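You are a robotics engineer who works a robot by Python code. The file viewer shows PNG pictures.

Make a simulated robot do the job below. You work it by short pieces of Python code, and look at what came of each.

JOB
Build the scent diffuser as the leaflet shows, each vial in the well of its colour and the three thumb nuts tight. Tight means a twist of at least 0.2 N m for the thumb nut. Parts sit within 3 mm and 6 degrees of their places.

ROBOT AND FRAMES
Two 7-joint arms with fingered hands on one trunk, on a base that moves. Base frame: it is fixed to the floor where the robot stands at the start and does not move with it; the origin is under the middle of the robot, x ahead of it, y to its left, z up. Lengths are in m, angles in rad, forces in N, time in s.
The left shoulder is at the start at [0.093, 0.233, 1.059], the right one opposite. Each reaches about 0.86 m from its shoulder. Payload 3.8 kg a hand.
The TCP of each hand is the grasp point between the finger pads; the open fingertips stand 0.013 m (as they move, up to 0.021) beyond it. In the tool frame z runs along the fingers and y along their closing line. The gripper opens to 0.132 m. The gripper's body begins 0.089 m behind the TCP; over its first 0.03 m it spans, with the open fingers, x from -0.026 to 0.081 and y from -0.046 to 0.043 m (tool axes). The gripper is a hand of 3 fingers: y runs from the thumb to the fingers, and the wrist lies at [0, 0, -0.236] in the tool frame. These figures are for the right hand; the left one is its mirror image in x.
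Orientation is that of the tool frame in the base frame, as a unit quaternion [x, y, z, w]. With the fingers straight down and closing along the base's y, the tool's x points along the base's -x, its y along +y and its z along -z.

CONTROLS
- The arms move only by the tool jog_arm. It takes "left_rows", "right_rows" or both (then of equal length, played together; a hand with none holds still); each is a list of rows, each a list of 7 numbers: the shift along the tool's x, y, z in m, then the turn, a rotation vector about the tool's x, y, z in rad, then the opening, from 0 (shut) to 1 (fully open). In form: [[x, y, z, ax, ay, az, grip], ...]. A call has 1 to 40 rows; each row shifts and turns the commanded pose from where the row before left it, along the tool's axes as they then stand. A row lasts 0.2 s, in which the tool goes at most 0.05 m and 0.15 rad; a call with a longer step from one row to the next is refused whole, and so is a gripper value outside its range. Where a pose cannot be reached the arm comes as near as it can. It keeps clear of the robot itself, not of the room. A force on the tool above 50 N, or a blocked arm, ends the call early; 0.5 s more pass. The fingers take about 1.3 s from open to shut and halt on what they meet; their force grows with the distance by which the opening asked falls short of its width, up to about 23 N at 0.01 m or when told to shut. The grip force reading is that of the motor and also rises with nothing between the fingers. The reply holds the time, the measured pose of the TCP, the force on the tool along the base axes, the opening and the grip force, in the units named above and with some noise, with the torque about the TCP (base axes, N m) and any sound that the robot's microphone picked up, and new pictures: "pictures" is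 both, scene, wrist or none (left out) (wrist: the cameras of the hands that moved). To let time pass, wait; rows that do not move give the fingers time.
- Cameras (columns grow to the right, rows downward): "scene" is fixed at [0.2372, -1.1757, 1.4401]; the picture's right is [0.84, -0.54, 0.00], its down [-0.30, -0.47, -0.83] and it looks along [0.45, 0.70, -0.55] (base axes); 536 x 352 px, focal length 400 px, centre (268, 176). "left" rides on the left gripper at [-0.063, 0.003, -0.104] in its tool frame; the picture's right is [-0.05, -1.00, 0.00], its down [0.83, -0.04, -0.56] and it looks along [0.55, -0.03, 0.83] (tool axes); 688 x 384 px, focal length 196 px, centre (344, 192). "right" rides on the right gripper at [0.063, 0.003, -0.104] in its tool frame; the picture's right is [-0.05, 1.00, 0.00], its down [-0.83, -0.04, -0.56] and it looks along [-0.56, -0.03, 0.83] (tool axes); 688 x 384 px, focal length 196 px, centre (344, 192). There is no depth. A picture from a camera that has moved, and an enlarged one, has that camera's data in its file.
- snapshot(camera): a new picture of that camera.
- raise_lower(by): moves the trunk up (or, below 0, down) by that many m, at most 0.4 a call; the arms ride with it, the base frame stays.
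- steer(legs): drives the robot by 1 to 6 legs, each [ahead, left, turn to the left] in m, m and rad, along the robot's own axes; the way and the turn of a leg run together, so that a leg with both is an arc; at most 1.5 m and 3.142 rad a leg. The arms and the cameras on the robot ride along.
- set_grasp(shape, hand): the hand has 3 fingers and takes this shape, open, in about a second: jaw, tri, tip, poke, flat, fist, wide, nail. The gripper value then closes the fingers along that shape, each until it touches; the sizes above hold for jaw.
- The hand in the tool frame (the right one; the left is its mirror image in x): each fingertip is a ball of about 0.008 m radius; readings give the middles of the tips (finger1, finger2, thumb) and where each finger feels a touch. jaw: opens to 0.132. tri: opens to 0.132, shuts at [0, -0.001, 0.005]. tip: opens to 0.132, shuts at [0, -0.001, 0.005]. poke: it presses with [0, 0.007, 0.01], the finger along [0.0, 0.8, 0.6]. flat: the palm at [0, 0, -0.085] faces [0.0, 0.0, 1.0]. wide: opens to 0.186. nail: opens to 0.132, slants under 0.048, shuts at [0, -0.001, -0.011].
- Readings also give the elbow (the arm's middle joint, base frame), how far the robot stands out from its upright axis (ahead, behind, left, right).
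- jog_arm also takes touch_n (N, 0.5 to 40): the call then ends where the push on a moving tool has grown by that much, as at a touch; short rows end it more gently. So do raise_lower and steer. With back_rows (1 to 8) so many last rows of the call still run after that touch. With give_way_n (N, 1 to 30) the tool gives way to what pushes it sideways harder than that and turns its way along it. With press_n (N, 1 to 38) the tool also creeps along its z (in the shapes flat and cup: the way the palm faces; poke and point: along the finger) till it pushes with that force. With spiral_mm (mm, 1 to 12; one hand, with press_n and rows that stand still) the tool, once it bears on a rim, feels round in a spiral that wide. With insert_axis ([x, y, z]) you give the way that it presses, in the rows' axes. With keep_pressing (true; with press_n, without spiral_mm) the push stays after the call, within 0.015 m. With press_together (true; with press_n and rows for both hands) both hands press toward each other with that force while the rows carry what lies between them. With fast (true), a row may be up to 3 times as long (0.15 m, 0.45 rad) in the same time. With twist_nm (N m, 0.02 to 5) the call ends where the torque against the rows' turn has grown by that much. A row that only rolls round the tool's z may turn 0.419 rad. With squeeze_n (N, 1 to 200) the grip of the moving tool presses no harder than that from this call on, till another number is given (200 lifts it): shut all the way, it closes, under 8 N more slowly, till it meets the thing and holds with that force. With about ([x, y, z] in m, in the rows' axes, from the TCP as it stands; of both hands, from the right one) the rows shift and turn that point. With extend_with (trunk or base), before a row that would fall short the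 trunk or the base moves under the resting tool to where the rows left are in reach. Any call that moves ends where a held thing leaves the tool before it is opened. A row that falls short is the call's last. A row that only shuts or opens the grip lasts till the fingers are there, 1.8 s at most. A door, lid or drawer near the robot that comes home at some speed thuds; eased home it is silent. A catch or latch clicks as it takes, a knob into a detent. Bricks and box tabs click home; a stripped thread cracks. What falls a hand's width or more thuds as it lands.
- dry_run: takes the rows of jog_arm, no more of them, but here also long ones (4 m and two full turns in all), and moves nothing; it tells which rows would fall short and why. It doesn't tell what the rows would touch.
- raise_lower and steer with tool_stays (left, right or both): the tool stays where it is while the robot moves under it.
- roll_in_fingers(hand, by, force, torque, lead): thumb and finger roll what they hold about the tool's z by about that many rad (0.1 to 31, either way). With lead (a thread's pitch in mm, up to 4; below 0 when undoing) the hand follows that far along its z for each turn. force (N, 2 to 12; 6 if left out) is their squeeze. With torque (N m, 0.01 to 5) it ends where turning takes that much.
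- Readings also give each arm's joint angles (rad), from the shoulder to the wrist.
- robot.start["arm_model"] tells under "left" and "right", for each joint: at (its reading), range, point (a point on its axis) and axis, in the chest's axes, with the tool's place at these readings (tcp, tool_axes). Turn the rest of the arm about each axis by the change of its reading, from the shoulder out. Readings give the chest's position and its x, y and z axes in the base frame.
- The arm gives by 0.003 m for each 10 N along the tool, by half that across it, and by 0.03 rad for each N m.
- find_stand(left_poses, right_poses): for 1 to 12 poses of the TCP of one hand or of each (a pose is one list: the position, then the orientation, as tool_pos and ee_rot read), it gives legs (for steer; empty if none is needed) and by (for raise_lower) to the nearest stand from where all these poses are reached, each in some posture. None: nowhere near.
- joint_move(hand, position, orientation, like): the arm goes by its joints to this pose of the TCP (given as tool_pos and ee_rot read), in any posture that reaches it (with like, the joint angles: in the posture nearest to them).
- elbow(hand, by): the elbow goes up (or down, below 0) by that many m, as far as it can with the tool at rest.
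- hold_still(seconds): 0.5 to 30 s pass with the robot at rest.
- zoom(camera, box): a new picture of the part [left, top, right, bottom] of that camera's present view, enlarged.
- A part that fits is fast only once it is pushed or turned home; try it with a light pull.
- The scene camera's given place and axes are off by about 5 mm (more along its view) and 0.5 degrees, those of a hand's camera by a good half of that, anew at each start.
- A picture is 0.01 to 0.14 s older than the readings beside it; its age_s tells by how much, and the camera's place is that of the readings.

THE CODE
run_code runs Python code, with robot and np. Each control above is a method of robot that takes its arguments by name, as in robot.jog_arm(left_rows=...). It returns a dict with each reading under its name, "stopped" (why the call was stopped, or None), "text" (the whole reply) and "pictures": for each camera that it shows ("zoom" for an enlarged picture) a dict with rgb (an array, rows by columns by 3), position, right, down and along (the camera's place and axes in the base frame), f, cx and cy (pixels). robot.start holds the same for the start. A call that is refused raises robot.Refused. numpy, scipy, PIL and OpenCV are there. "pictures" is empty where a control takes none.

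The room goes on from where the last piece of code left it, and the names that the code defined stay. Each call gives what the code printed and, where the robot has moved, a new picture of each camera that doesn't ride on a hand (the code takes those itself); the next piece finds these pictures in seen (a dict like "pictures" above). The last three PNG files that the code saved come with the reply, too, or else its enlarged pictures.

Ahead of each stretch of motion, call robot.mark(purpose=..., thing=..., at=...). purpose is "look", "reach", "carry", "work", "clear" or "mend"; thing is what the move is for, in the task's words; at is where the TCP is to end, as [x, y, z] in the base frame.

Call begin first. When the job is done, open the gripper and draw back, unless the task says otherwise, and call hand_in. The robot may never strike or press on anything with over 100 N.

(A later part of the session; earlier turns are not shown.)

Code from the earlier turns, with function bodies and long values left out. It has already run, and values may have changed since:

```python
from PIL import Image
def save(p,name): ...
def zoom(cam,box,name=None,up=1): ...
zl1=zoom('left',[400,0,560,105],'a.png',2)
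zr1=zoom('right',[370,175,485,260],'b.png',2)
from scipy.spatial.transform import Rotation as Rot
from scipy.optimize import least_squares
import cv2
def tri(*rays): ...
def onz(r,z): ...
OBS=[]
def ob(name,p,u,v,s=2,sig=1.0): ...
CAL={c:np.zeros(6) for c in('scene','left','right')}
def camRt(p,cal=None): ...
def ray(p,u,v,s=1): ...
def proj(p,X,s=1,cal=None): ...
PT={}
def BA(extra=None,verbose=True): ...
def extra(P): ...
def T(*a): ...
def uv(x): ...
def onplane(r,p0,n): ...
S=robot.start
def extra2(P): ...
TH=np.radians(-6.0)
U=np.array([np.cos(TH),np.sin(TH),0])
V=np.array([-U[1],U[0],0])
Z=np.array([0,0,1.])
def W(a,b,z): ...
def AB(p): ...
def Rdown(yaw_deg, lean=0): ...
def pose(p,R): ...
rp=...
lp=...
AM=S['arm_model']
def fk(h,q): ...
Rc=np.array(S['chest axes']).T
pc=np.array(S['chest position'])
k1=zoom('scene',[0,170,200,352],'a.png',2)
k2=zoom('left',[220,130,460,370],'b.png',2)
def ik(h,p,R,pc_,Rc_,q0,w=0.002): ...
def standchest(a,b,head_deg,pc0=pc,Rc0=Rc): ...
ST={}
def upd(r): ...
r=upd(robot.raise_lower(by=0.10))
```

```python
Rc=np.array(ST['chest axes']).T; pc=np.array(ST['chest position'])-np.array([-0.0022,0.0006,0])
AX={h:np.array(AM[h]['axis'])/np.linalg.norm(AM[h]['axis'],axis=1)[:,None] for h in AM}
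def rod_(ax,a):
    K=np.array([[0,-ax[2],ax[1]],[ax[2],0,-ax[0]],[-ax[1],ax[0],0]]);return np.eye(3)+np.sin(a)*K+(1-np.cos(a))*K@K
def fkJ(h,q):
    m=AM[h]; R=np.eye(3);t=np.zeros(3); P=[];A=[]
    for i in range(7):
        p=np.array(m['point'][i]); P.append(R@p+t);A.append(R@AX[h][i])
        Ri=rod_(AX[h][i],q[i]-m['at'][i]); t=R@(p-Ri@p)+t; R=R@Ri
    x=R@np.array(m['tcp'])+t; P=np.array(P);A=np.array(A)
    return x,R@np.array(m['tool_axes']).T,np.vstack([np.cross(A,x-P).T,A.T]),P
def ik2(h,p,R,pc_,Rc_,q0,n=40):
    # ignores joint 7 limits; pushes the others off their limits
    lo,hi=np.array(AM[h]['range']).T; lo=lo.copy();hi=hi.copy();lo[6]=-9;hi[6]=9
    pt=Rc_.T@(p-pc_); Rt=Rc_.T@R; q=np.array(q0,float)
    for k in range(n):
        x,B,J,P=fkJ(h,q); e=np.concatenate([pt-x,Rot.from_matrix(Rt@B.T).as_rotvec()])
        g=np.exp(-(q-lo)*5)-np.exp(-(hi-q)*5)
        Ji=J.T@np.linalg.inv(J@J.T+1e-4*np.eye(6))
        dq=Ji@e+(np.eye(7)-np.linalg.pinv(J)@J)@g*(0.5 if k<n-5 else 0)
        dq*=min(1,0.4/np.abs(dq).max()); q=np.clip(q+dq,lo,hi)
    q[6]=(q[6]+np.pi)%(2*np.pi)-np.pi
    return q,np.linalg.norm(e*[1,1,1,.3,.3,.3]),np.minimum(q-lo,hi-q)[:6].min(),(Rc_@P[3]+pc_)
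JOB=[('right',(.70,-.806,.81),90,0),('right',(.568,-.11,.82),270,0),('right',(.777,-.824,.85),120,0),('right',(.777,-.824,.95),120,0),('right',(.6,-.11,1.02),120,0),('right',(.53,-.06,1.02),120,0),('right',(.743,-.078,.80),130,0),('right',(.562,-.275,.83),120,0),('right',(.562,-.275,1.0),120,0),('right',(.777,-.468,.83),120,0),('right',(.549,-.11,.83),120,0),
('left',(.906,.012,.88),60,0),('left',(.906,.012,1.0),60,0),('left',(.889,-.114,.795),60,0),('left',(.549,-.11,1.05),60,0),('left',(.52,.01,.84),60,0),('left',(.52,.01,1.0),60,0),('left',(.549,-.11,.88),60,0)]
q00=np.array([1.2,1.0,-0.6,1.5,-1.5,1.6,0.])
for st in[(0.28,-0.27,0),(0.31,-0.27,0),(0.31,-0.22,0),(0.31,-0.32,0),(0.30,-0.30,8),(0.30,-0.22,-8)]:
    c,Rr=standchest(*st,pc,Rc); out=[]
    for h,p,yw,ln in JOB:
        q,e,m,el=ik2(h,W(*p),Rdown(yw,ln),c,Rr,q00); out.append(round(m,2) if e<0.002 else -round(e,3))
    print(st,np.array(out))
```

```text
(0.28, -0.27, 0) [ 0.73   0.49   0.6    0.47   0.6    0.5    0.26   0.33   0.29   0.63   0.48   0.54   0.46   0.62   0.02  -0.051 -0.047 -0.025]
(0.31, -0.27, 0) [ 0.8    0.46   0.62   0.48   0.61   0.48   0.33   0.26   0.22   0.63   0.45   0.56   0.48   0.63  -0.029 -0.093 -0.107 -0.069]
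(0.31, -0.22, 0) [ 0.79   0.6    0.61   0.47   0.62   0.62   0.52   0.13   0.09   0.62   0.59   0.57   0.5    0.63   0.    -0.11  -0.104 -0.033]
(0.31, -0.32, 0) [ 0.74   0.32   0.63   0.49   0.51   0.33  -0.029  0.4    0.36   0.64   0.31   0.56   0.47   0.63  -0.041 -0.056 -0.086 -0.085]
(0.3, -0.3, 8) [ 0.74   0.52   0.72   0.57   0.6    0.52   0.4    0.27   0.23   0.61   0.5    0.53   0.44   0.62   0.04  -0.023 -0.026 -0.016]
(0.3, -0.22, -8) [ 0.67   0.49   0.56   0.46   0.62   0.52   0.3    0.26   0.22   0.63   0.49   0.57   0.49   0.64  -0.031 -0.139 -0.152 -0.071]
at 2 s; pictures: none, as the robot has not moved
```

```python
JOB=[('right',(.70,-.806,.81),90,0),('right',(.568,-.11,.82),270,0),('right',(.777,-.824,.85),120,0),('right',(.777,-.824,.95),120,0),('right',(.6,-.11,1.02),120,0),('right',(.53,-.06,1.02),120,0),('right',(.743,-.078,.80),130,0),('right',(.562,-.275,.83),120,0),('right',(.562,-.275,1.0),120,0),('right',(.52,.01,.84),120,0),
('left',(.906,.012,.88),60,0),('left',(.906,.012,1.03),60,0),('left',(.889,-.114,.795),60,0),('left',(.549,-.11,1.05),60,0),('left',(.549,-.11,.88),60,0),('left',(.52,.01,.84),60,0),('left',(.52,.01,1.0),60,0),('left',(.58,.06,.795),60,0)]
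res=[]
for a in(0.24,0.27,0.30):
  for b in(-0.27,-0.33,-0.39):
    for hd in(0,10,20):
      c,Rr=standchest(a,b,hd,pc,Rc); out=[]
      for h,p,yw,ln in JOB:
        q,e,m,el=ik2(h,W(*p),Rdown(yw,ln),c,Rr,q00,n=30); out.append(round(m,2) if e<0.002 else -round(e,2)-0.01)
      res.append(((a,b,hd),np.array(out)))
np.set_printoptions(precision=2)
for st,o in sorted(res,key=lambda x:-np.minimum(x[1],0.3).sum())[:12]: print(st,o)
np.set_printoptions(precision=4)
```

```text
(0.24, -0.33, 20) [ 0.53  0.64  0.74  0.5   0.53  0.54  0.53  0.32  0.28  0.3  -0.1  -0.1  -0.09  0.4   0.34  0.33  0.3   0.61]
(0.3, -0.33, 10) [ 0.65  0.47  0.77  0.66  0.55  0.45  0.31  0.33  0.29  0.04  0.49  0.34  0.6   0.05 -0.02  0.01  0.01  0.32]
(0.27, -0.33, 20) [ 0.46  0.64  0.57  0.41  0.55  0.55  0.58  0.26  0.22  0.28 -0.07 -0.07 -0.06  0.29  0.23  0.23  0.2   0.56]
(0.24, -0.27, 0) [ 0.67  0.51  0.54  0.42  0.54  0.51 -0.03  0.44  0.4   0.11  0.47  0.29  0.48  0.14  0.08  0.01  0.    0.31]
(0.24, -0.27, 10) [ 0.85  0.64  0.6   0.45  0.55  0.56  0.48  0.3   0.26  0.31 -0.05 -0.05 -0.05  0.28  0.23  0.13  0.11  0.44]
(0.24, -0.27, 20) [ 0.55  0.63  0.77  0.55  0.55  0.56  0.6   0.16  0.12  0.5  -0.09 -0.09 -0.1   0.43  0.38  0.28  0.25  0.59]
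(0.3, -0.27, 10) [ 0.62  0.63  0.76  0.63  0.57  0.58  0.57  0.16  0.12  0.25  0.5   0.36  0.6   0.09  0.02 -0.04 -0.04  0.24]
(0.27, -0.27, 0) [ 0.7   0.49  0.57  0.44  0.56  0.5   0.21  0.36  0.32  0.1   0.5   0.38  0.59  0.05 -0.02 -0.05 -0.05  0.21]
(0.3, -0.39, 10) [ 0.52  0.28  0.73  0.6   0.46  0.25 -0.05  0.54  0.5  -0.09  0.44  0.27  0.6   0.07 -0.01  0.13  0.11  0.45]
(0.3, -0.39, 20) [ 0.41  0.48  0.49  0.34  0.53  0.44  0.3   0.41  0.37 -0.05 -0.05 -0.05 -0.02  0.2   0.13  0.23  0.21  0.57]
(0.27, -0.33, 10) [ 0.76  0.49  0.68  0.53  0.54  0.48  0.18  0.39  0.36  0.05 -0.03 -0.03  0.28  0.15  0.08  0.1   0.08  0.42]
(0.27, -0.27, 20) [ 0.49  0.64  0.61  0.44  0.56  0.57  0.6   0.09  0.05  0.47 -0.06 -0.06 -0.07  0.32  0.27  0.17  0.15  0.48]
at 2 s; pictures: none, as the robot has not moved
```

```python
def leg_to(xy,head):
    x,y,h=ST['robot x, y, heading']; d=Rot.from_euler('z',-h).as_matrix()[:2,:2]@(np.array(xy)-[x,y]); th=head-h
    v=Rot.from_euler('z',-th/2).as_matrix()[:2,:2]@d/np.sinc(th/2/np.pi)
    return [float(v[0]),float(v[1]),float(th)]
L=leg_to(W(.25,-.28,0)[:2],TH+np.radians(10));print(L)
r=upd(robot.steer(legs=[L]));print(r['text'])
def snap(cam,name=None,up=1):
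    p=robot.snapshot(camera=cam)['pictures'][cam];p['cam']=cam
    if name:
        im=Image.fromarray(np.asarray(p['rgb']).astype('uint8'))
        if up!=1: im=im.resize((int(im.width*up),int(im.height*up)),Image.LANCZOS)
        im.save(name)
    return p
snap('left','a.png',2);snap('right','b.png',2)
```

```text
[0.21129182151949943, -0.3124972598776107, 0.07281317007977317]
clock: 5.3
left_tool_pos: [0.6609, -0.2801, 1.0907]
left_ee_rot: [-0.04, 0.999, 0.0, 0.001]
left_force: [0.3, 0.1, -0.4]
left_wrist_torque: [0.01, -0.02, -0.01]
left_finger_gap: 0.1322
left_finger_force: 0.1
left_shape: jaw
left_fingertips: [[-0.0123, 0.0737, 0.0049], [0.0123, 0.0742, 0.0044], [-0.0003, -0.075, 0.0036]]
left_joint angles: [1.967, 0.63, -1.07, 1.566, -1.361, 1.829, -0.157]
left_elbow: [0.5645, -0.0092, 1.2436]
right_tool_pos: [0.5447, -0.605, 1.1399]
right_ee_rot: [-0.039, 0.999, 0.0, 0.0]
right_force: [0.2, 0.6, 0.1]
right_wrist_torque: [-0.03, 0.02, 0.01]
right_finger_gap: 0.1321
right_finger_force: 0.0
right_shape: jaw
right_fingertips: [[0.012, 0.0734, 0.0042], [-0.0118, 0.0738, 0.005], [-0.0004, -0.0744, 0.0037]]
right_joint angles: [0.527, 2.201, 0.201, 2.122, -0.806, 1.606, 2.278]
right_elbow: [0.3191, -0.801, 1.3452]
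trunk travel left (down, up): [-0.451, 0.031]
robot x, y, heading: [0.2244, -0.3094, 0.074]
stands out: [0.526, 0.28, 0.337, 0.579]
chest position: [0.2296, -0.3069, 1.1558]
chest axes: [[0.9633, 0.0748, -0.2579], [-0.0775, 0.997, -0.0006], [0.2571, 0.0205, 0.9662]]
at 5 s; pictures: scene, a.png, b.png
```

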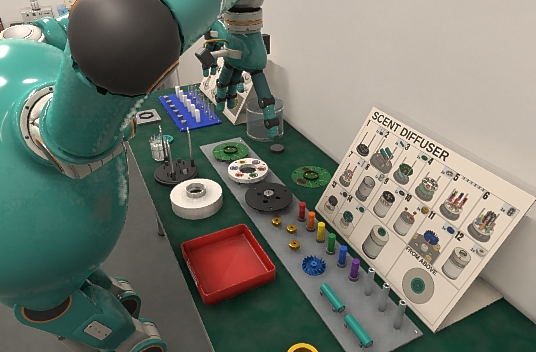

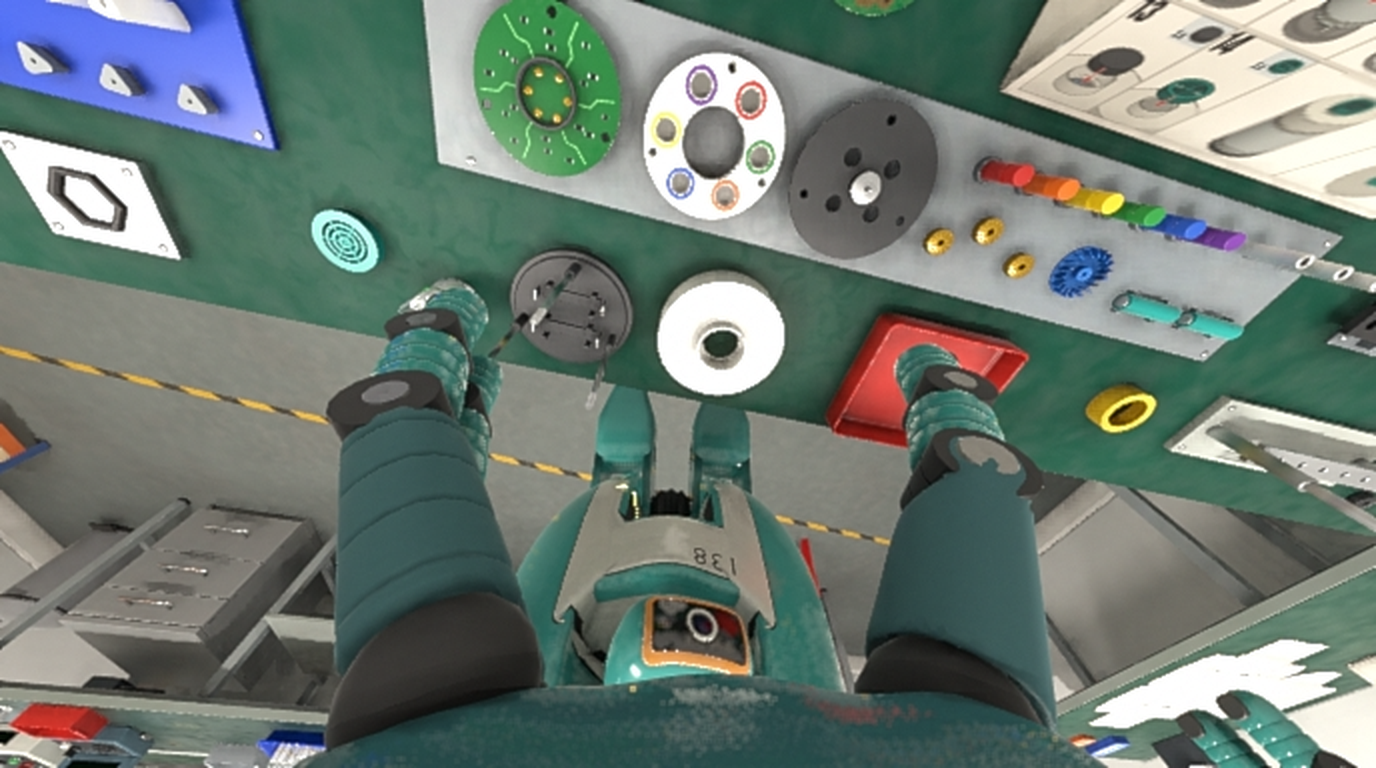

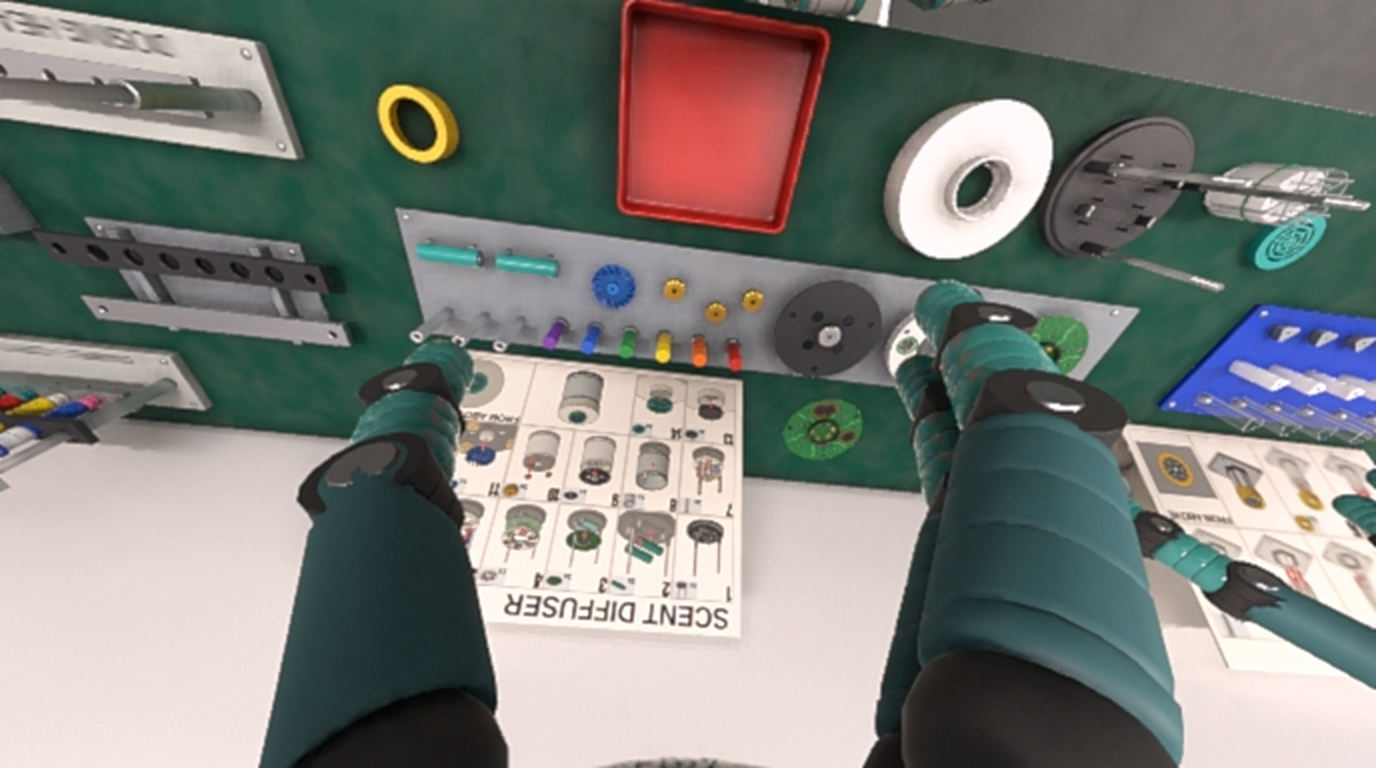

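```python
from scipy import ndimage as ndi
DIM={'scene':(536,352),'left':(688,384),'right':(688,384)}
def zoomat(cam,X,rad=0.0,full=None,mag=6):
    full=full or snap(cam); w,h=DIM[cam]
    X=np.asarray(X,float)
    pts=proj(full,X+np.array([[1,0,0],[-1,0,0],[0,1,0],[0,-1,0],[0,0,0]])*rad)
    c=(pts.max(0)+pts.min(0))/2; e=pts.max(0)-pts.min(0)
    k=max(1/mag,e[0]/w,e[1]/h); k=min(k,1); bw,bh=w*k,h*k
    l=np.clip(c[0]-bw/2,0,w-bw);t=np.clip(c[1]-bh/2,0,h-bh)
    p=robot.zoom(camera=cam,box=[int(l),int(t),int(min(w,np.ceil(l+bw))),int(min(h,np.ceil(t+bh)))])['pictures']['zoom'];p['cam']=cam
    return p
def ortho(p,X,half,n=240,e1=None,e2=None):
    # picture right = e1 (default -V), picture down = e2 (default -U)
    e1=-V if e1 is None else e1; e2=-U if e2 is None else e2
    g=(np.arange(n)-(n-1)/2)*2*half/n
    P=np.asarray(X)+g[None,:,None]*e1+g[:,None,None]*e2
    m=proj(p,P).astype(np.float32)
    return cv2.remap(np.asarray(p['rgb']).astype('uint8'),m[...,0],m[...,1],cv2.INTER_CUBIC)
def fitc(p,X,r,search=0.003,band=0.0007,pol=0,e1=None,e2=None,fixr=False,arc=None,n=240):
    e1=-V if e1 is None else e1; e2=-U if e2 is None else e2
    half=r+search+band+0.001; im=ortho(p,X,half,n,e1,e2); s=n/(2*half); c0=(n-1)/2
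    f=ndi.gaussian_filter(im.astype(float),(1.2,1.2,0)); gy,gx=np.gradient(f,axis=(0,1))
    th=np.linspace(0,2*np.pi,90,endpoint=False)
    if arc is not None: th=np.radians(np.linspace(arc[0],arc[1],70))
    cs,sn=np.cos(th),np.sin(th)
    def rg(x,y,cs,sn):
        a=np.stack([ndi.map_coordinates(gx[...,k],[y,x],order=1)*cs+ndi.map_coordinates(gy[...,k],[y,x],order=1)*sn for k in range(3)],-1)
        return np.linalg.norm(a,axis=-1) if pol==0 else np.maximum(pol*a.sum(-1),0)
    d=np.arange(-search*s,search*s+.1,max(1.,search*s/20)); DX,DY=np.meshgrid(d,d)
    sc=np.sqrt(rg(c0+DX[...,None]+r*s*cs,c0+DY[...,None]+r*s*sn,cs,sn)).mean(-1)
    i=np.unravel_index(sc.argmax(),sc.shape); c=np.array([c0+DX[i],c0+DY[i],r*s])
    for it in range(3):
        rr=c[2]+np.arange(-band*s,band*s,0.25)
        g=rg(c[0]+rr[:,None]*cs,c[1]+rr[:,None]*sn,cs,sn); j=g.argmax(0); w=g.max(0)
        ok=(j>0)&(j<len(rr)-1)&(w>0.2*np.median(w))
        E=np.stack([c[0]+rr[j]*cs,c[1]+rr[j]*sn],1)[ok]
        if len(E)<8: break
        c=least_squares(lambda c:np.append(np.hypot(*(E-c[:2]).T)-c[2],(c[2]-r*s)*(10 if fixr else 0)),c,loss='cauchy',f_scale=0.00012*s+0.3).x
    res=np.abs(np.hypot(*(E-c[:2]).T)-c[2])/s if len(E) else np.array([1.])
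    vis=im.copy()
    for t in np.linspace(0,2*np.pi,24,endpoint=False): cv2.circle(vis,(int(round(c[0]+c[2]*np.cos(t))),int(round(c[1]+c[2]*np.sin(t)))),1,(255,0,255),-1)
    return np.asarray(X)+((c[0]-c0)*e1+(c[1]-c0)*e2)/s, c[2]/s, (res<0.00025).sum()/len(th), vis
def sheet(ims,name,cols=6,labels=None):
    h,w=ims[0].shape[:2]; rows=-(-len(ims)//cols); S_=np.zeros((rows*h,min(cols,len(ims))*w,3),'uint8')
    for i,im in enumerate(ims):
        im=im.copy()
        if labels: cv2.putText(im,labels[i],(3,14),0,0.5,(0,255,255),1)
        S_[i//cols*h:(i//cols+1)*h,i%cols*w:(i%cols+1)*w]=im
    Image.fromarray(S_).save(name)
RAD={**{'w_'+k:(0.0113,1) for k in 'ybogrp'},**{'r'+k:(0.0037,1) for k in'ABC'},**{'m'+k:(0.0037,1) for k in'ABC'},**{'p'+k:(0.0037,0) for k in'ABC'},**{'n%d'%k:(0.003,1) for k in(1,2,3)}}
def measure(cam,names,out='a.png',search=0.003):
    full=snap(cam); ims=[];R_={}
    for n in names:
        p=zoomat(cam,PT[n],RAD[n][0]+0.005,full); c,r,q,vis=fitc(p,PT[n],RAD[n][0],search=search,pol=RAD[n][1]); ims.append(vis); R_[n]=(p,c,r,q)
        print(n,'d mm',(AB(c-PT[n])*1000).round(2)[:2],'r',round(r*1000,2),'q',round(q,2))
    sheet(ims,out,6,names); return R_
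ML1=measure('left',list(RAD),'a.png')
MR1=measure('right',['mA','mB','mC','n1','n2','n3'],'b.png')
MS=measure('scene',list(RAD),'c.png')
```

```text
w_y d mm [0.8  2.81] r 10.76 q 0.3
w_b d mm [0.66 1.41] r 11.42 q 0.46
w_o d mm [2.08 3.41] r 10.59 q 0.39
w_g d mm [3.44 2.86] r 10.55 q 0.42
w_r d mm [3.56 1.47] r 10.56 q 0.39
w_p d mm [3.39 1.29] r 10.78 q 0.3
rA d mm [2.36 0.71] r 3.47 q 0.86
rB d mm [2.16 1.45] r 3.49 q 0.93
rC d mm [1.65 0.91] r 3.47 q 0.82
mA d mm [1.58 1.79] r 3.87 q 0.7
mB d mm [1.78 2.7 ] r 3.62 q 0.67
mC d mm [1.33 2.03] r 3.49 q 0.73
pA d mm [ 2.43 -0.36] r 3.4 q 0.93
pB d mm [2.17 0.25] r 3.63 q 0.91
pC d mm [ 1.83 -0.03] r 3.48 q 0.77
n1 d mm [1.78 2.78] r 3.28 q 1.0
n2 d mm [1.29 3.11] r 3.3 q 1.0
n3 d mm [1.08 3.71] r 3.28 q 1.0
mA d mm [-0.31 -1.24] r 3.7 q 0.74
mB d mm [-0.27 -0.58] r 3.73 q 0.79
mC d mm [-0.41 -0.64] r 3.47 q 0.79
n1 d mm [0.12 0.05] r 3.25 q 1.0
n2 d mm [-0.18  0.31] r 3.29 q 1.0
n3 d mm [-0.39  0.71] r 3.25 q 1.0
w_y d mm [0.75 1.7 ] r 11.02 q 0.41
w_b d mm [1.97 0.59] r 11.05 q 0.41
w_o d mm [0.3 2.1] r 10.97 q 0.41
w_g d mm [1.83 1.54] r 10.99 q 0.41
w_r d mm [1.74 1.13] r 11.05 q 0.32
w_p d mm [1.24 1.68] r 10.95 q 0.39
rA d mm [-0.12 -0.99] r 3.28 q 0.77
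rB d mm [-0.12 -0.82] r 3.4 q 0.82
rC d mm [-0.08 -0.85] r 3.4 q 0.89
mA d mm [-0.06 -1.23] r 3.32 q 0.73
mB d mm [-0.04 -0.9 ] r 3.45 q 0.93
mC d mm [ 0.02 -0.95] r 3.42 q 1.0
pA d mm [-0.58 -0.84] r 3.48 q 0.56
pB d mm [-0.05  0.19] r 3.9 q 0.76
pC d mm [-0.82 -0.52] r 3.7 q 0.49
n1 d mm [ 0.2  -0.48] r 3.31 q 1.0
n2 d mm [ 0.04 -0.25] r 3.33 q 1.0
n3 d mm [-0.2  -0.12] r 3.33 q 1.0
at 5 s; pictures: a.png, b.png, c.png
```

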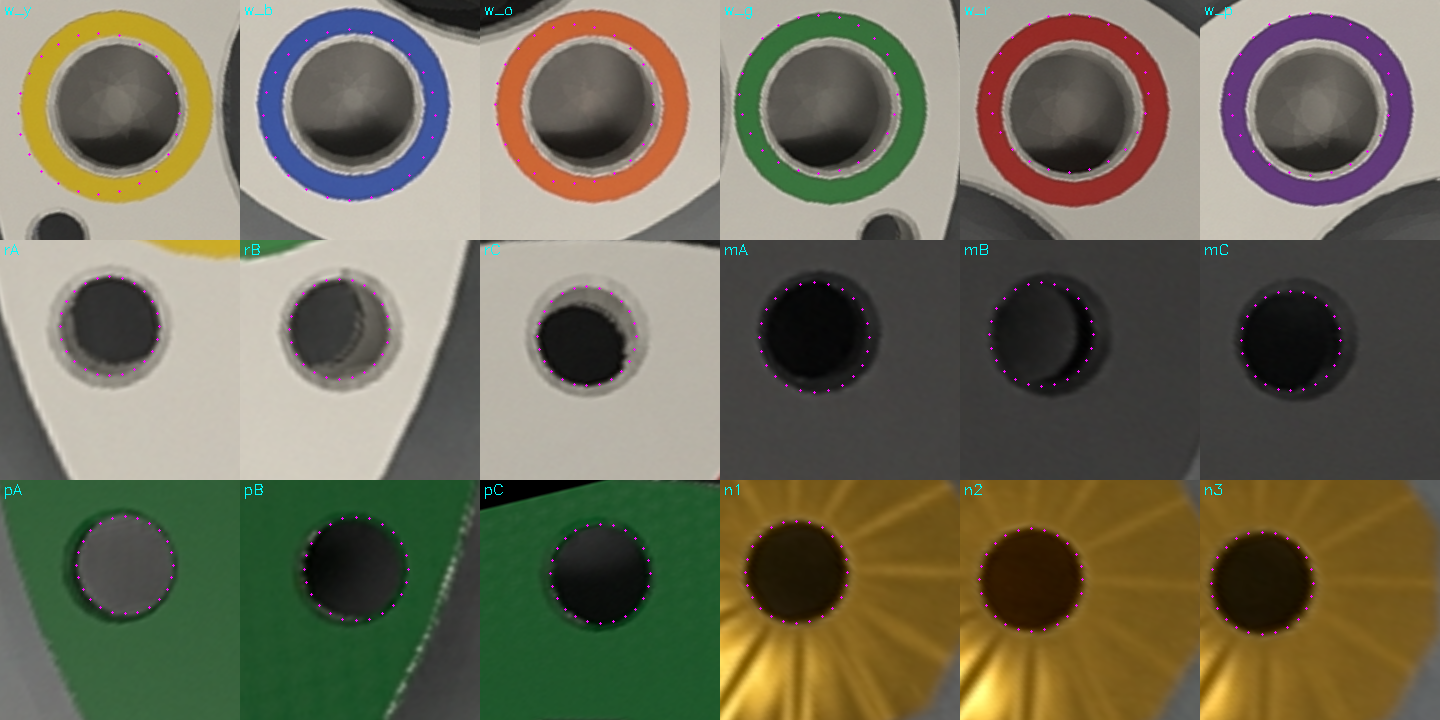

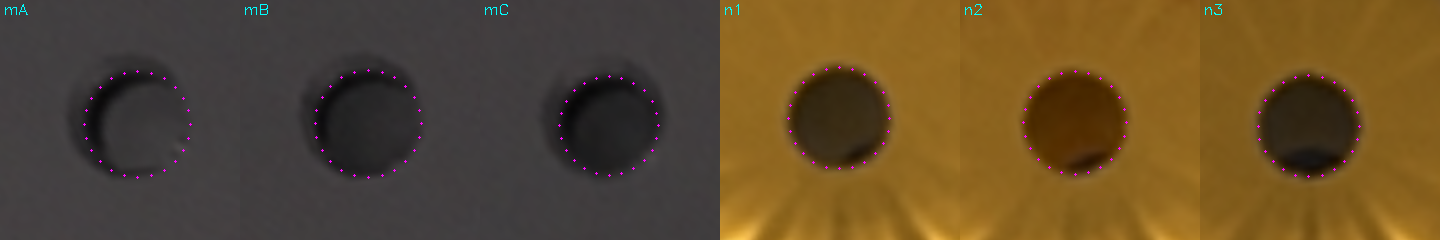

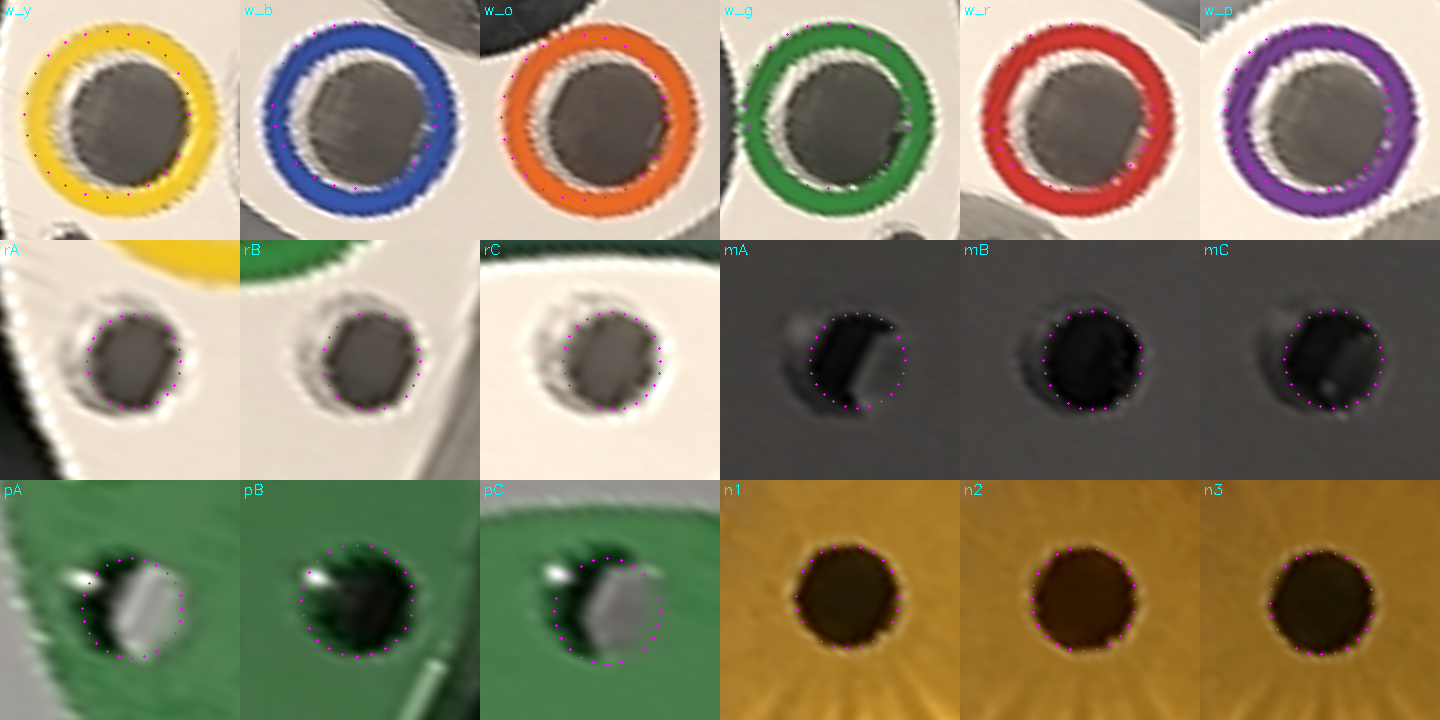

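```python
def tool(h,st=None):
    st=st or ST; return np.array(st[h+'_tool_pos'],float),Rot.from_quat(st[h+'_ee_rot']).as_matrix()
def cam_in_tool(p,h,st=None):
    t,R=tool(h,st); Rc_,tc=camRt(p,np.zeros(6)); return (tc-t)@R, Rot.from_matrix(R.T@Rc_).as_rotvec()
print(ST['right_ee_rot'],ST['right_tool_pos'])
print(cam_in_tool(zr1,'right',S),cam_in_tool(MR1['n1'][0],'right'))
print(cam_in_tool(zl1,'left',S),cam_in_tool(ML1['n1'][0],'left'))
for i in range(4):
    r=upd(robot.hold_still(seconds=0.5)); p=snap('right'); print(r['right_tool_pos'],r['right_ee_rot'],p['position'],p['along'],p['right'],cam_in_tool(p,'right'))
```

```text
[-0.039, 0.999, 0.0, 0.0] [0.5447, -0.605, 1.1399]
(array([ 0.0631,  0.0038, -0.1054]), array([-0.4543, -0.4802,  1.5698])) (array([ 0.063 ,  0.0029, -0.1058]), array([-0.4534, -0.4782,  1.5727]))
(array([-0.0615,  0.0031, -0.1051]), array([-0.4521,  0.4748, -1.5723])) (array([-0.0637,  0.0038, -0.1035]), array([-0.4522,  0.4758, -1.5715]))
[0.5458, -0.6061, 1.1397] [-0.039, 0.999, 0.0, 0.0] [ 0.4815 -0.6085  1.2464] [ 0.5553  0.0131 -0.8315] [-0.023   0.9997  0.0004] (array([ 0.0643,  0.0026, -0.1067]), array([-0.4522, -0.4771,  1.5742]))
[0.5459, -0.6063, 1.1397] [-0.039, 0.999, 0.0, 0.0] [ 0.4816 -0.6087  1.2464] [ 0.5553  0.0132 -0.8316] [-0.023   0.9997  0.0005] (array([ 0.0643,  0.0026, -0.1067]), array([-0.4522, -0.477 ,  1.5742]))
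[0.5459, -0.6063, 1.1396] [-0.039, 0.999, 0.0, 0.0] [ 0.4816 -0.6087  1.2464] [ 0.5553  0.0132 -0.8316] [-0.023   0.9997  0.0006] (array([ 0.0643,  0.0026, -0.1068]), array([-0.4522, -0.477 ,  1.5742]))
[0.546, -0.6063, 1.1396] [-0.039, 0.999, 0.0, 0.0] [ 0.4816 -0.6087  1.2464] [ 0.5553  0.0133 -0.8316] [-0.023   0.9997  0.0006] (array([ 0.0644,  0.0026, -0.1068]), array([-0.4523, -0.4769,  1.5743]))
at 7 s; pictures: scene
```

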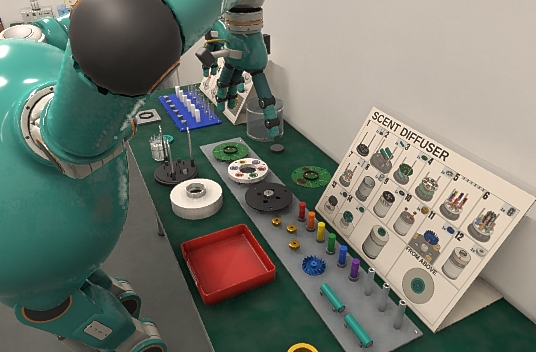

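```python
p=MR1['n1'][0];print(p['position'],p['along'],p['right'])
print(r['text'])
for k in 'ybogrp': RAD['w_'+k]=(0.0129,1)
for k in (1,2,3): RAD['n%d'%k]=(0.0033,1)
MR2=measure('right',['n1','n2','n3'],'b.png')
ML2=measure('left',['n1','n2','n3']+['w_'+k for k in 'ybogrp'],'a.png')
p=ML1['n1'][0];print(p['position'],p['along'],p['right'])
p=ML2['n1'][0];print(p['position'],p['along'],p['right'],cam_in_tool(p,'left'))
```

```text
[ 0.4817 -0.607   1.2457] [ 0.5567  0.0136 -0.8307] [-0.0242  0.9997  0.0002]
clock: 7.3
left_tool_pos: [0.6618, -0.2794, 1.0918]
left_ee_rot: [-0.04, 0.999, 0.0, 0.001]
left_force: [-0.1, 0.3, -0.1]
left_mean force: [0.13, -0.12, 0.17]
left_wrist_torque: [-0.01, 0.0, -0.05]
left_finger_gap: 0.1322
left_finger_force: 0.0
left_shape: jaw
left_fingertips: [[-0.0123, 0.0737, 0.0049], [0.0123, 0.0742, 0.0044], [-0.0003, -0.075, 0.0036]]
left_joint angles: [1.967, 0.632, -1.07, 1.567, -1.361, 1.829, -0.157]
left_elbow: [0.5645, -0.0092, 1.2436]
right_tool_pos: [0.546, -0.6063, 1.1396]
right_ee_rot: [-0.039, 0.999, 0.0, 0.0]
right_force: [-0.1, -0.2, 0.6]
right_mean force: [0.22, -0.1, 0.07]
right_wrist_torque: [0.0, -0.02, 0.01]
right_finger_gap: 0.1321
right_finger_force: 0.0
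right_shape: jaw
right_fingertips: [[0.012, 0.0734, 0.0042], [-0.0118, 0.0738, 0.005], [-0.0004, -0.0744, 0.0037]]
right_joint angles: [0.527, 2.201, 0.201, 2.122, -0.806, 1.606, 2.278]
right_elbow: [0.3191, -0.801, 1.3452]
trunk travel left (down, up): [-0.451, 0.031]
robot x, y, heading: [0.2246, -0.3096, 0.074]
stands out: [0.527, 0.28, 0.336, 0.579]
chest position: [0.2299, -0.3079, 1.1556]
chest axes: [[0.9631, 0.0749, -0.2586], [-0.0775, 0.997, 0.0], [0.2578, 0.0201, 0.966]]
n1 d mm [-0.99 -0.95] r 3.26 q 1.0
n2 d mm [-1.3  -0.77] r 3.3 q 1.0
n3 d mm [-1.59 -0.46] r 3.25 q 1.0
n1 d mm [-0.02  0.44] r 3.31 q 1.0
n2 d mm [-0.49  0.62] r 3.31 q 1.0
n3 d mm [-0.81  0.91] r 3.31 q 1.0
w_y d mm [ 0.39 -1.  ] r 12.86 q 1.0
w_b d mm [ 0.54 -0.56] r 12.83 q 1.0
w_o d mm [ 0.28 -0.53] r 12.86 q 1.0
w_g d mm [ 0.11 -0.32] r 12.84 q 1.0
w_r d mm [-0.15 -0.64] r 12.82 q 1.0
w_p d mm [ 0.04 -1.05] r 12.82 q 1.0
[ 0.7239 -0.2712  1.1943] [-0.5486 -0.0727 -0.833 ] [ 0.1318 -0.9913 -0.0002]
[ 0.724  -0.2727  1.1948] [-0.5504 -0.0732 -0.8316] [ 0.1309 -0.9914  0.0006] (array([-0.0627,  0.0017, -0.1029]), array([-0.4535,  0.478 , -1.57  ]))
at 7 s; pictures: b.png, a.png
```

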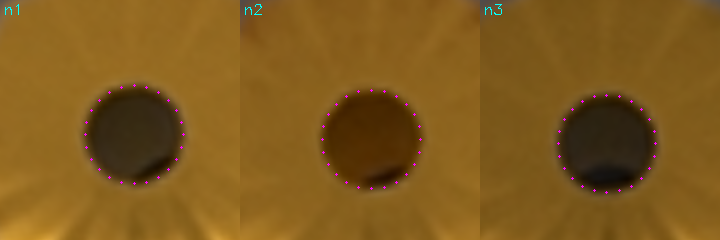

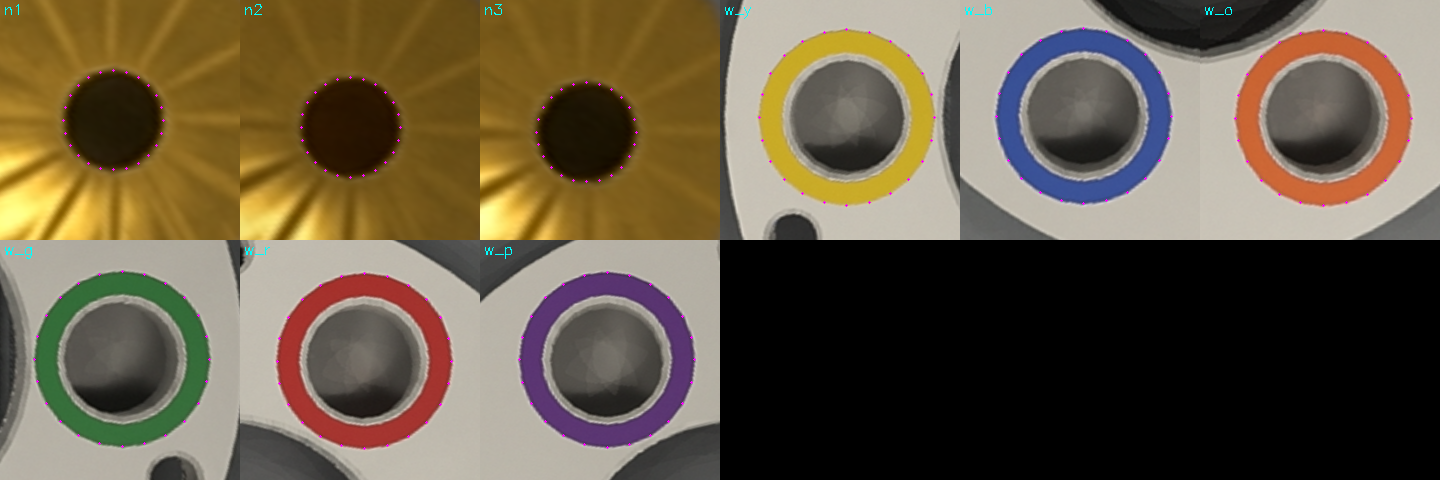

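```python
fr=snap('right'); t,R=tool('right')
for n,(u,v),x in [('th tip',(445,360),0),('th j3',(393,379),.009),('th j2',(355,462),.011),('f tip',(948,303),.012),('f j3',(1000,313),.021),('f j2',(1055,397),.023)]:
    X=onplane(ray(fr,u,v,2),t+R[:,0]*x,R[:,0]); print(n,(X-t)@R)
# ---- adjustment with a pose error per view
VIEW={}   # key -> 6-vector (camera frame) added to the mount error
def vkey(p): return (p['cam'],)+tuple(np.round(p['position'],4))+tuple(np.round(p['along'],4))
def camRt(p,cal=None):
    if '_R' not in p:
        R=np.array([p['right'],p['down'],p['along']],float).T; u,_,vt=np.linalg.svd(R); p['_R']=u@vt; p['_k']=vkey(p)
    R=p['_R']; c=(CAL[p['cam']]+VIEW.get(p['_k'],0)) if cal is None else cal
    return R@Rot.from_rotvec(c[3:]).as_matrix(), np.array(p['position'])+R@c[:3]
def obX(name,p,X,sig=0.3):
    u,v=proj(p,X); OBS.append((name,p,u,v,sig))
def addM(M,sig=0.3,qmin=0.85):
    for n,(p,c,r,q) in M.items():
        if q>=qmin: obX(n,p,c,sig)
from scipy.sparse import lil_matrix
def BA(extra=None,verbose=True):
    cnt={}
    for o in OBS: cnt[o[0]]=cnt.get(o[0],0)+1; camRt(o[1])
    names=sorted(cnt); cams=['scene','left','right']; views=sorted({o[1]['_k'] for o in OBS if o[1]['cam']!='scene'})
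    for n in names:
        if n not in PT: PT[n]=tri(*[ray(o[1],o[2],o[3]) for o in OBS if o[0]==n])[0]
    x0=np.concatenate([CAL[c] for c in cams]+[VIEW.get(k,np.zeros(6)) for k in views]+[PT[n] for n in names]); nv=18+6*len(views)
    ci=np.array([cams.index(o[1]['cam']) for o in OBS]); vi=np.array([views.index(o[1]['_k']) if o[1]['cam']!='scene' else len(views) for o in OBS]); pi=np.array([names.index(o[0]) for o in OBS])
    R0=np.array([o[1]['_R'] for o in OBS]); t0=np.array([o[1]['position'] for o in OBS]); F=np.array([o[1]['f'] for o in OBS])[:,None]
    uv=np.array([[o[2]-o[1]['cx'],o[3]-o[1]['cy']] for o in OBS]); sg=np.array([o[4] for o in OBS])[:,None]; P0=np.array([PT[n] for n in names])
    def f(x):
        C=x[:18].reshape(3,6); Vw=x[18:nv].reshape(-1,6); P=x[nv:].reshape(-1,3)
        c=C[ci]+np.vstack([Vw,np.zeros(6)])[vi]
        d=np.einsum('ni,nij->nj',P[pi]-t0,R0)-c[:,:3]; d=Rot.from_rotvec(-c[:,3:]).apply(d)
        r=[((F*d[:,:2]/d[:,2:]-uv)/sg).ravel(),C[0]/np.array([.005,.005,.01,.009,.009,.009]),(C[1:]/np.array([.003,.003,.005,.005,.005,.005])).ravel(),(Vw/np.array([.0008]*3+[.0013]*3)).ravel(),((P-P0)/0.05).ravel()]
        if extra: r.append(np.array(extra({**PT,**dict(zip(names,P))})))
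        return np.concatenate(r)
    s=least_squares(f,x0,loss='soft_l1',f_scale=2,x_scale=0.001,diff_step=None,max_nfev=25)
    x=s.x; CAL.update(dict(zip(cams,x[:18].reshape(3,6)))); VIEW.update(dict(zip(views,x[18:nv].reshape(-1,6)))); PT.update(dict(zip(names,x[nv:].reshape(-1,3))))
    r=f(x)[:2*len(OBS)].reshape(-1,2)
    if verbose:
        print({c:CAL[c] for c in cams}); print('rms',np.sqrt((r**2).mean()).round(2),[(OBS[i][0],OBS[i][1]['cam'],r[i].round(1)) for i in np.argsort(-np.abs(r).max(1))[:6]]); print('view rms',x[18:nv].reshape(-1,6).std(0))
MS=measure('scene',['n1','n2','n3']+['w_'+k for k in 'ybogrp'],'c.png')
addM(MS);addM(ML2);addM(MR2)
a=zoomat('right',W(.70,-.764,.803),0.10);save(a,'a.png');Ba=a
b=zoomat('left',W(.549,-.11,.85),0.09);Image.fromarray(b['rgb']).resize((1376,768),Image.LANCZOS).save('b.png');Bb=b
c=zoomat('right',W(.549,-.11,.87),0.10);Image.fromarray(c['rgb']).resize((1376,768),Image.LANCZOS).save('c.png');Bc=c
Image.fromarray(a['rgb']).resize((1376,768),Image.LANCZOS).save('a.png')
```

```text
th tip [ 0.    -0.084  0.012]
th j3 [ 0.009  -0.0807 -0.0138]
th j2 [ 0.011  -0.0656 -0.0473]
f tip [0.012  0.076  0.0105]
f j3 [ 0.021   0.0701 -0.0171]
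f j2 [ 0.023   0.0551 -0.0519]
n1 d mm [ 0.2  -0.48] r 3.31 q 1.0
n2 d mm [ 0.04 -0.25] r 3.33 q 1.0
n3 d mm [-0.2  -0.12] r 3.32 q 1.0
w_y d mm [-0.05 -0.29] r 12.97 q 0.89
w_b d mm [-0.06 -0.05] r 12.92 q 0.98
w_o d mm [-0.16 -0.12] r 12.97 q 0.93
w_g d mm [0.03 0.36] r 12.92 q 0.94
w_r d mm [-0.09  0.24] r 12.9 q 0.96
w_p d mm [-0.12 -0.08] r 12.87 q 0.98
at 7 s; pictures: b.png, c.png, a.png
```

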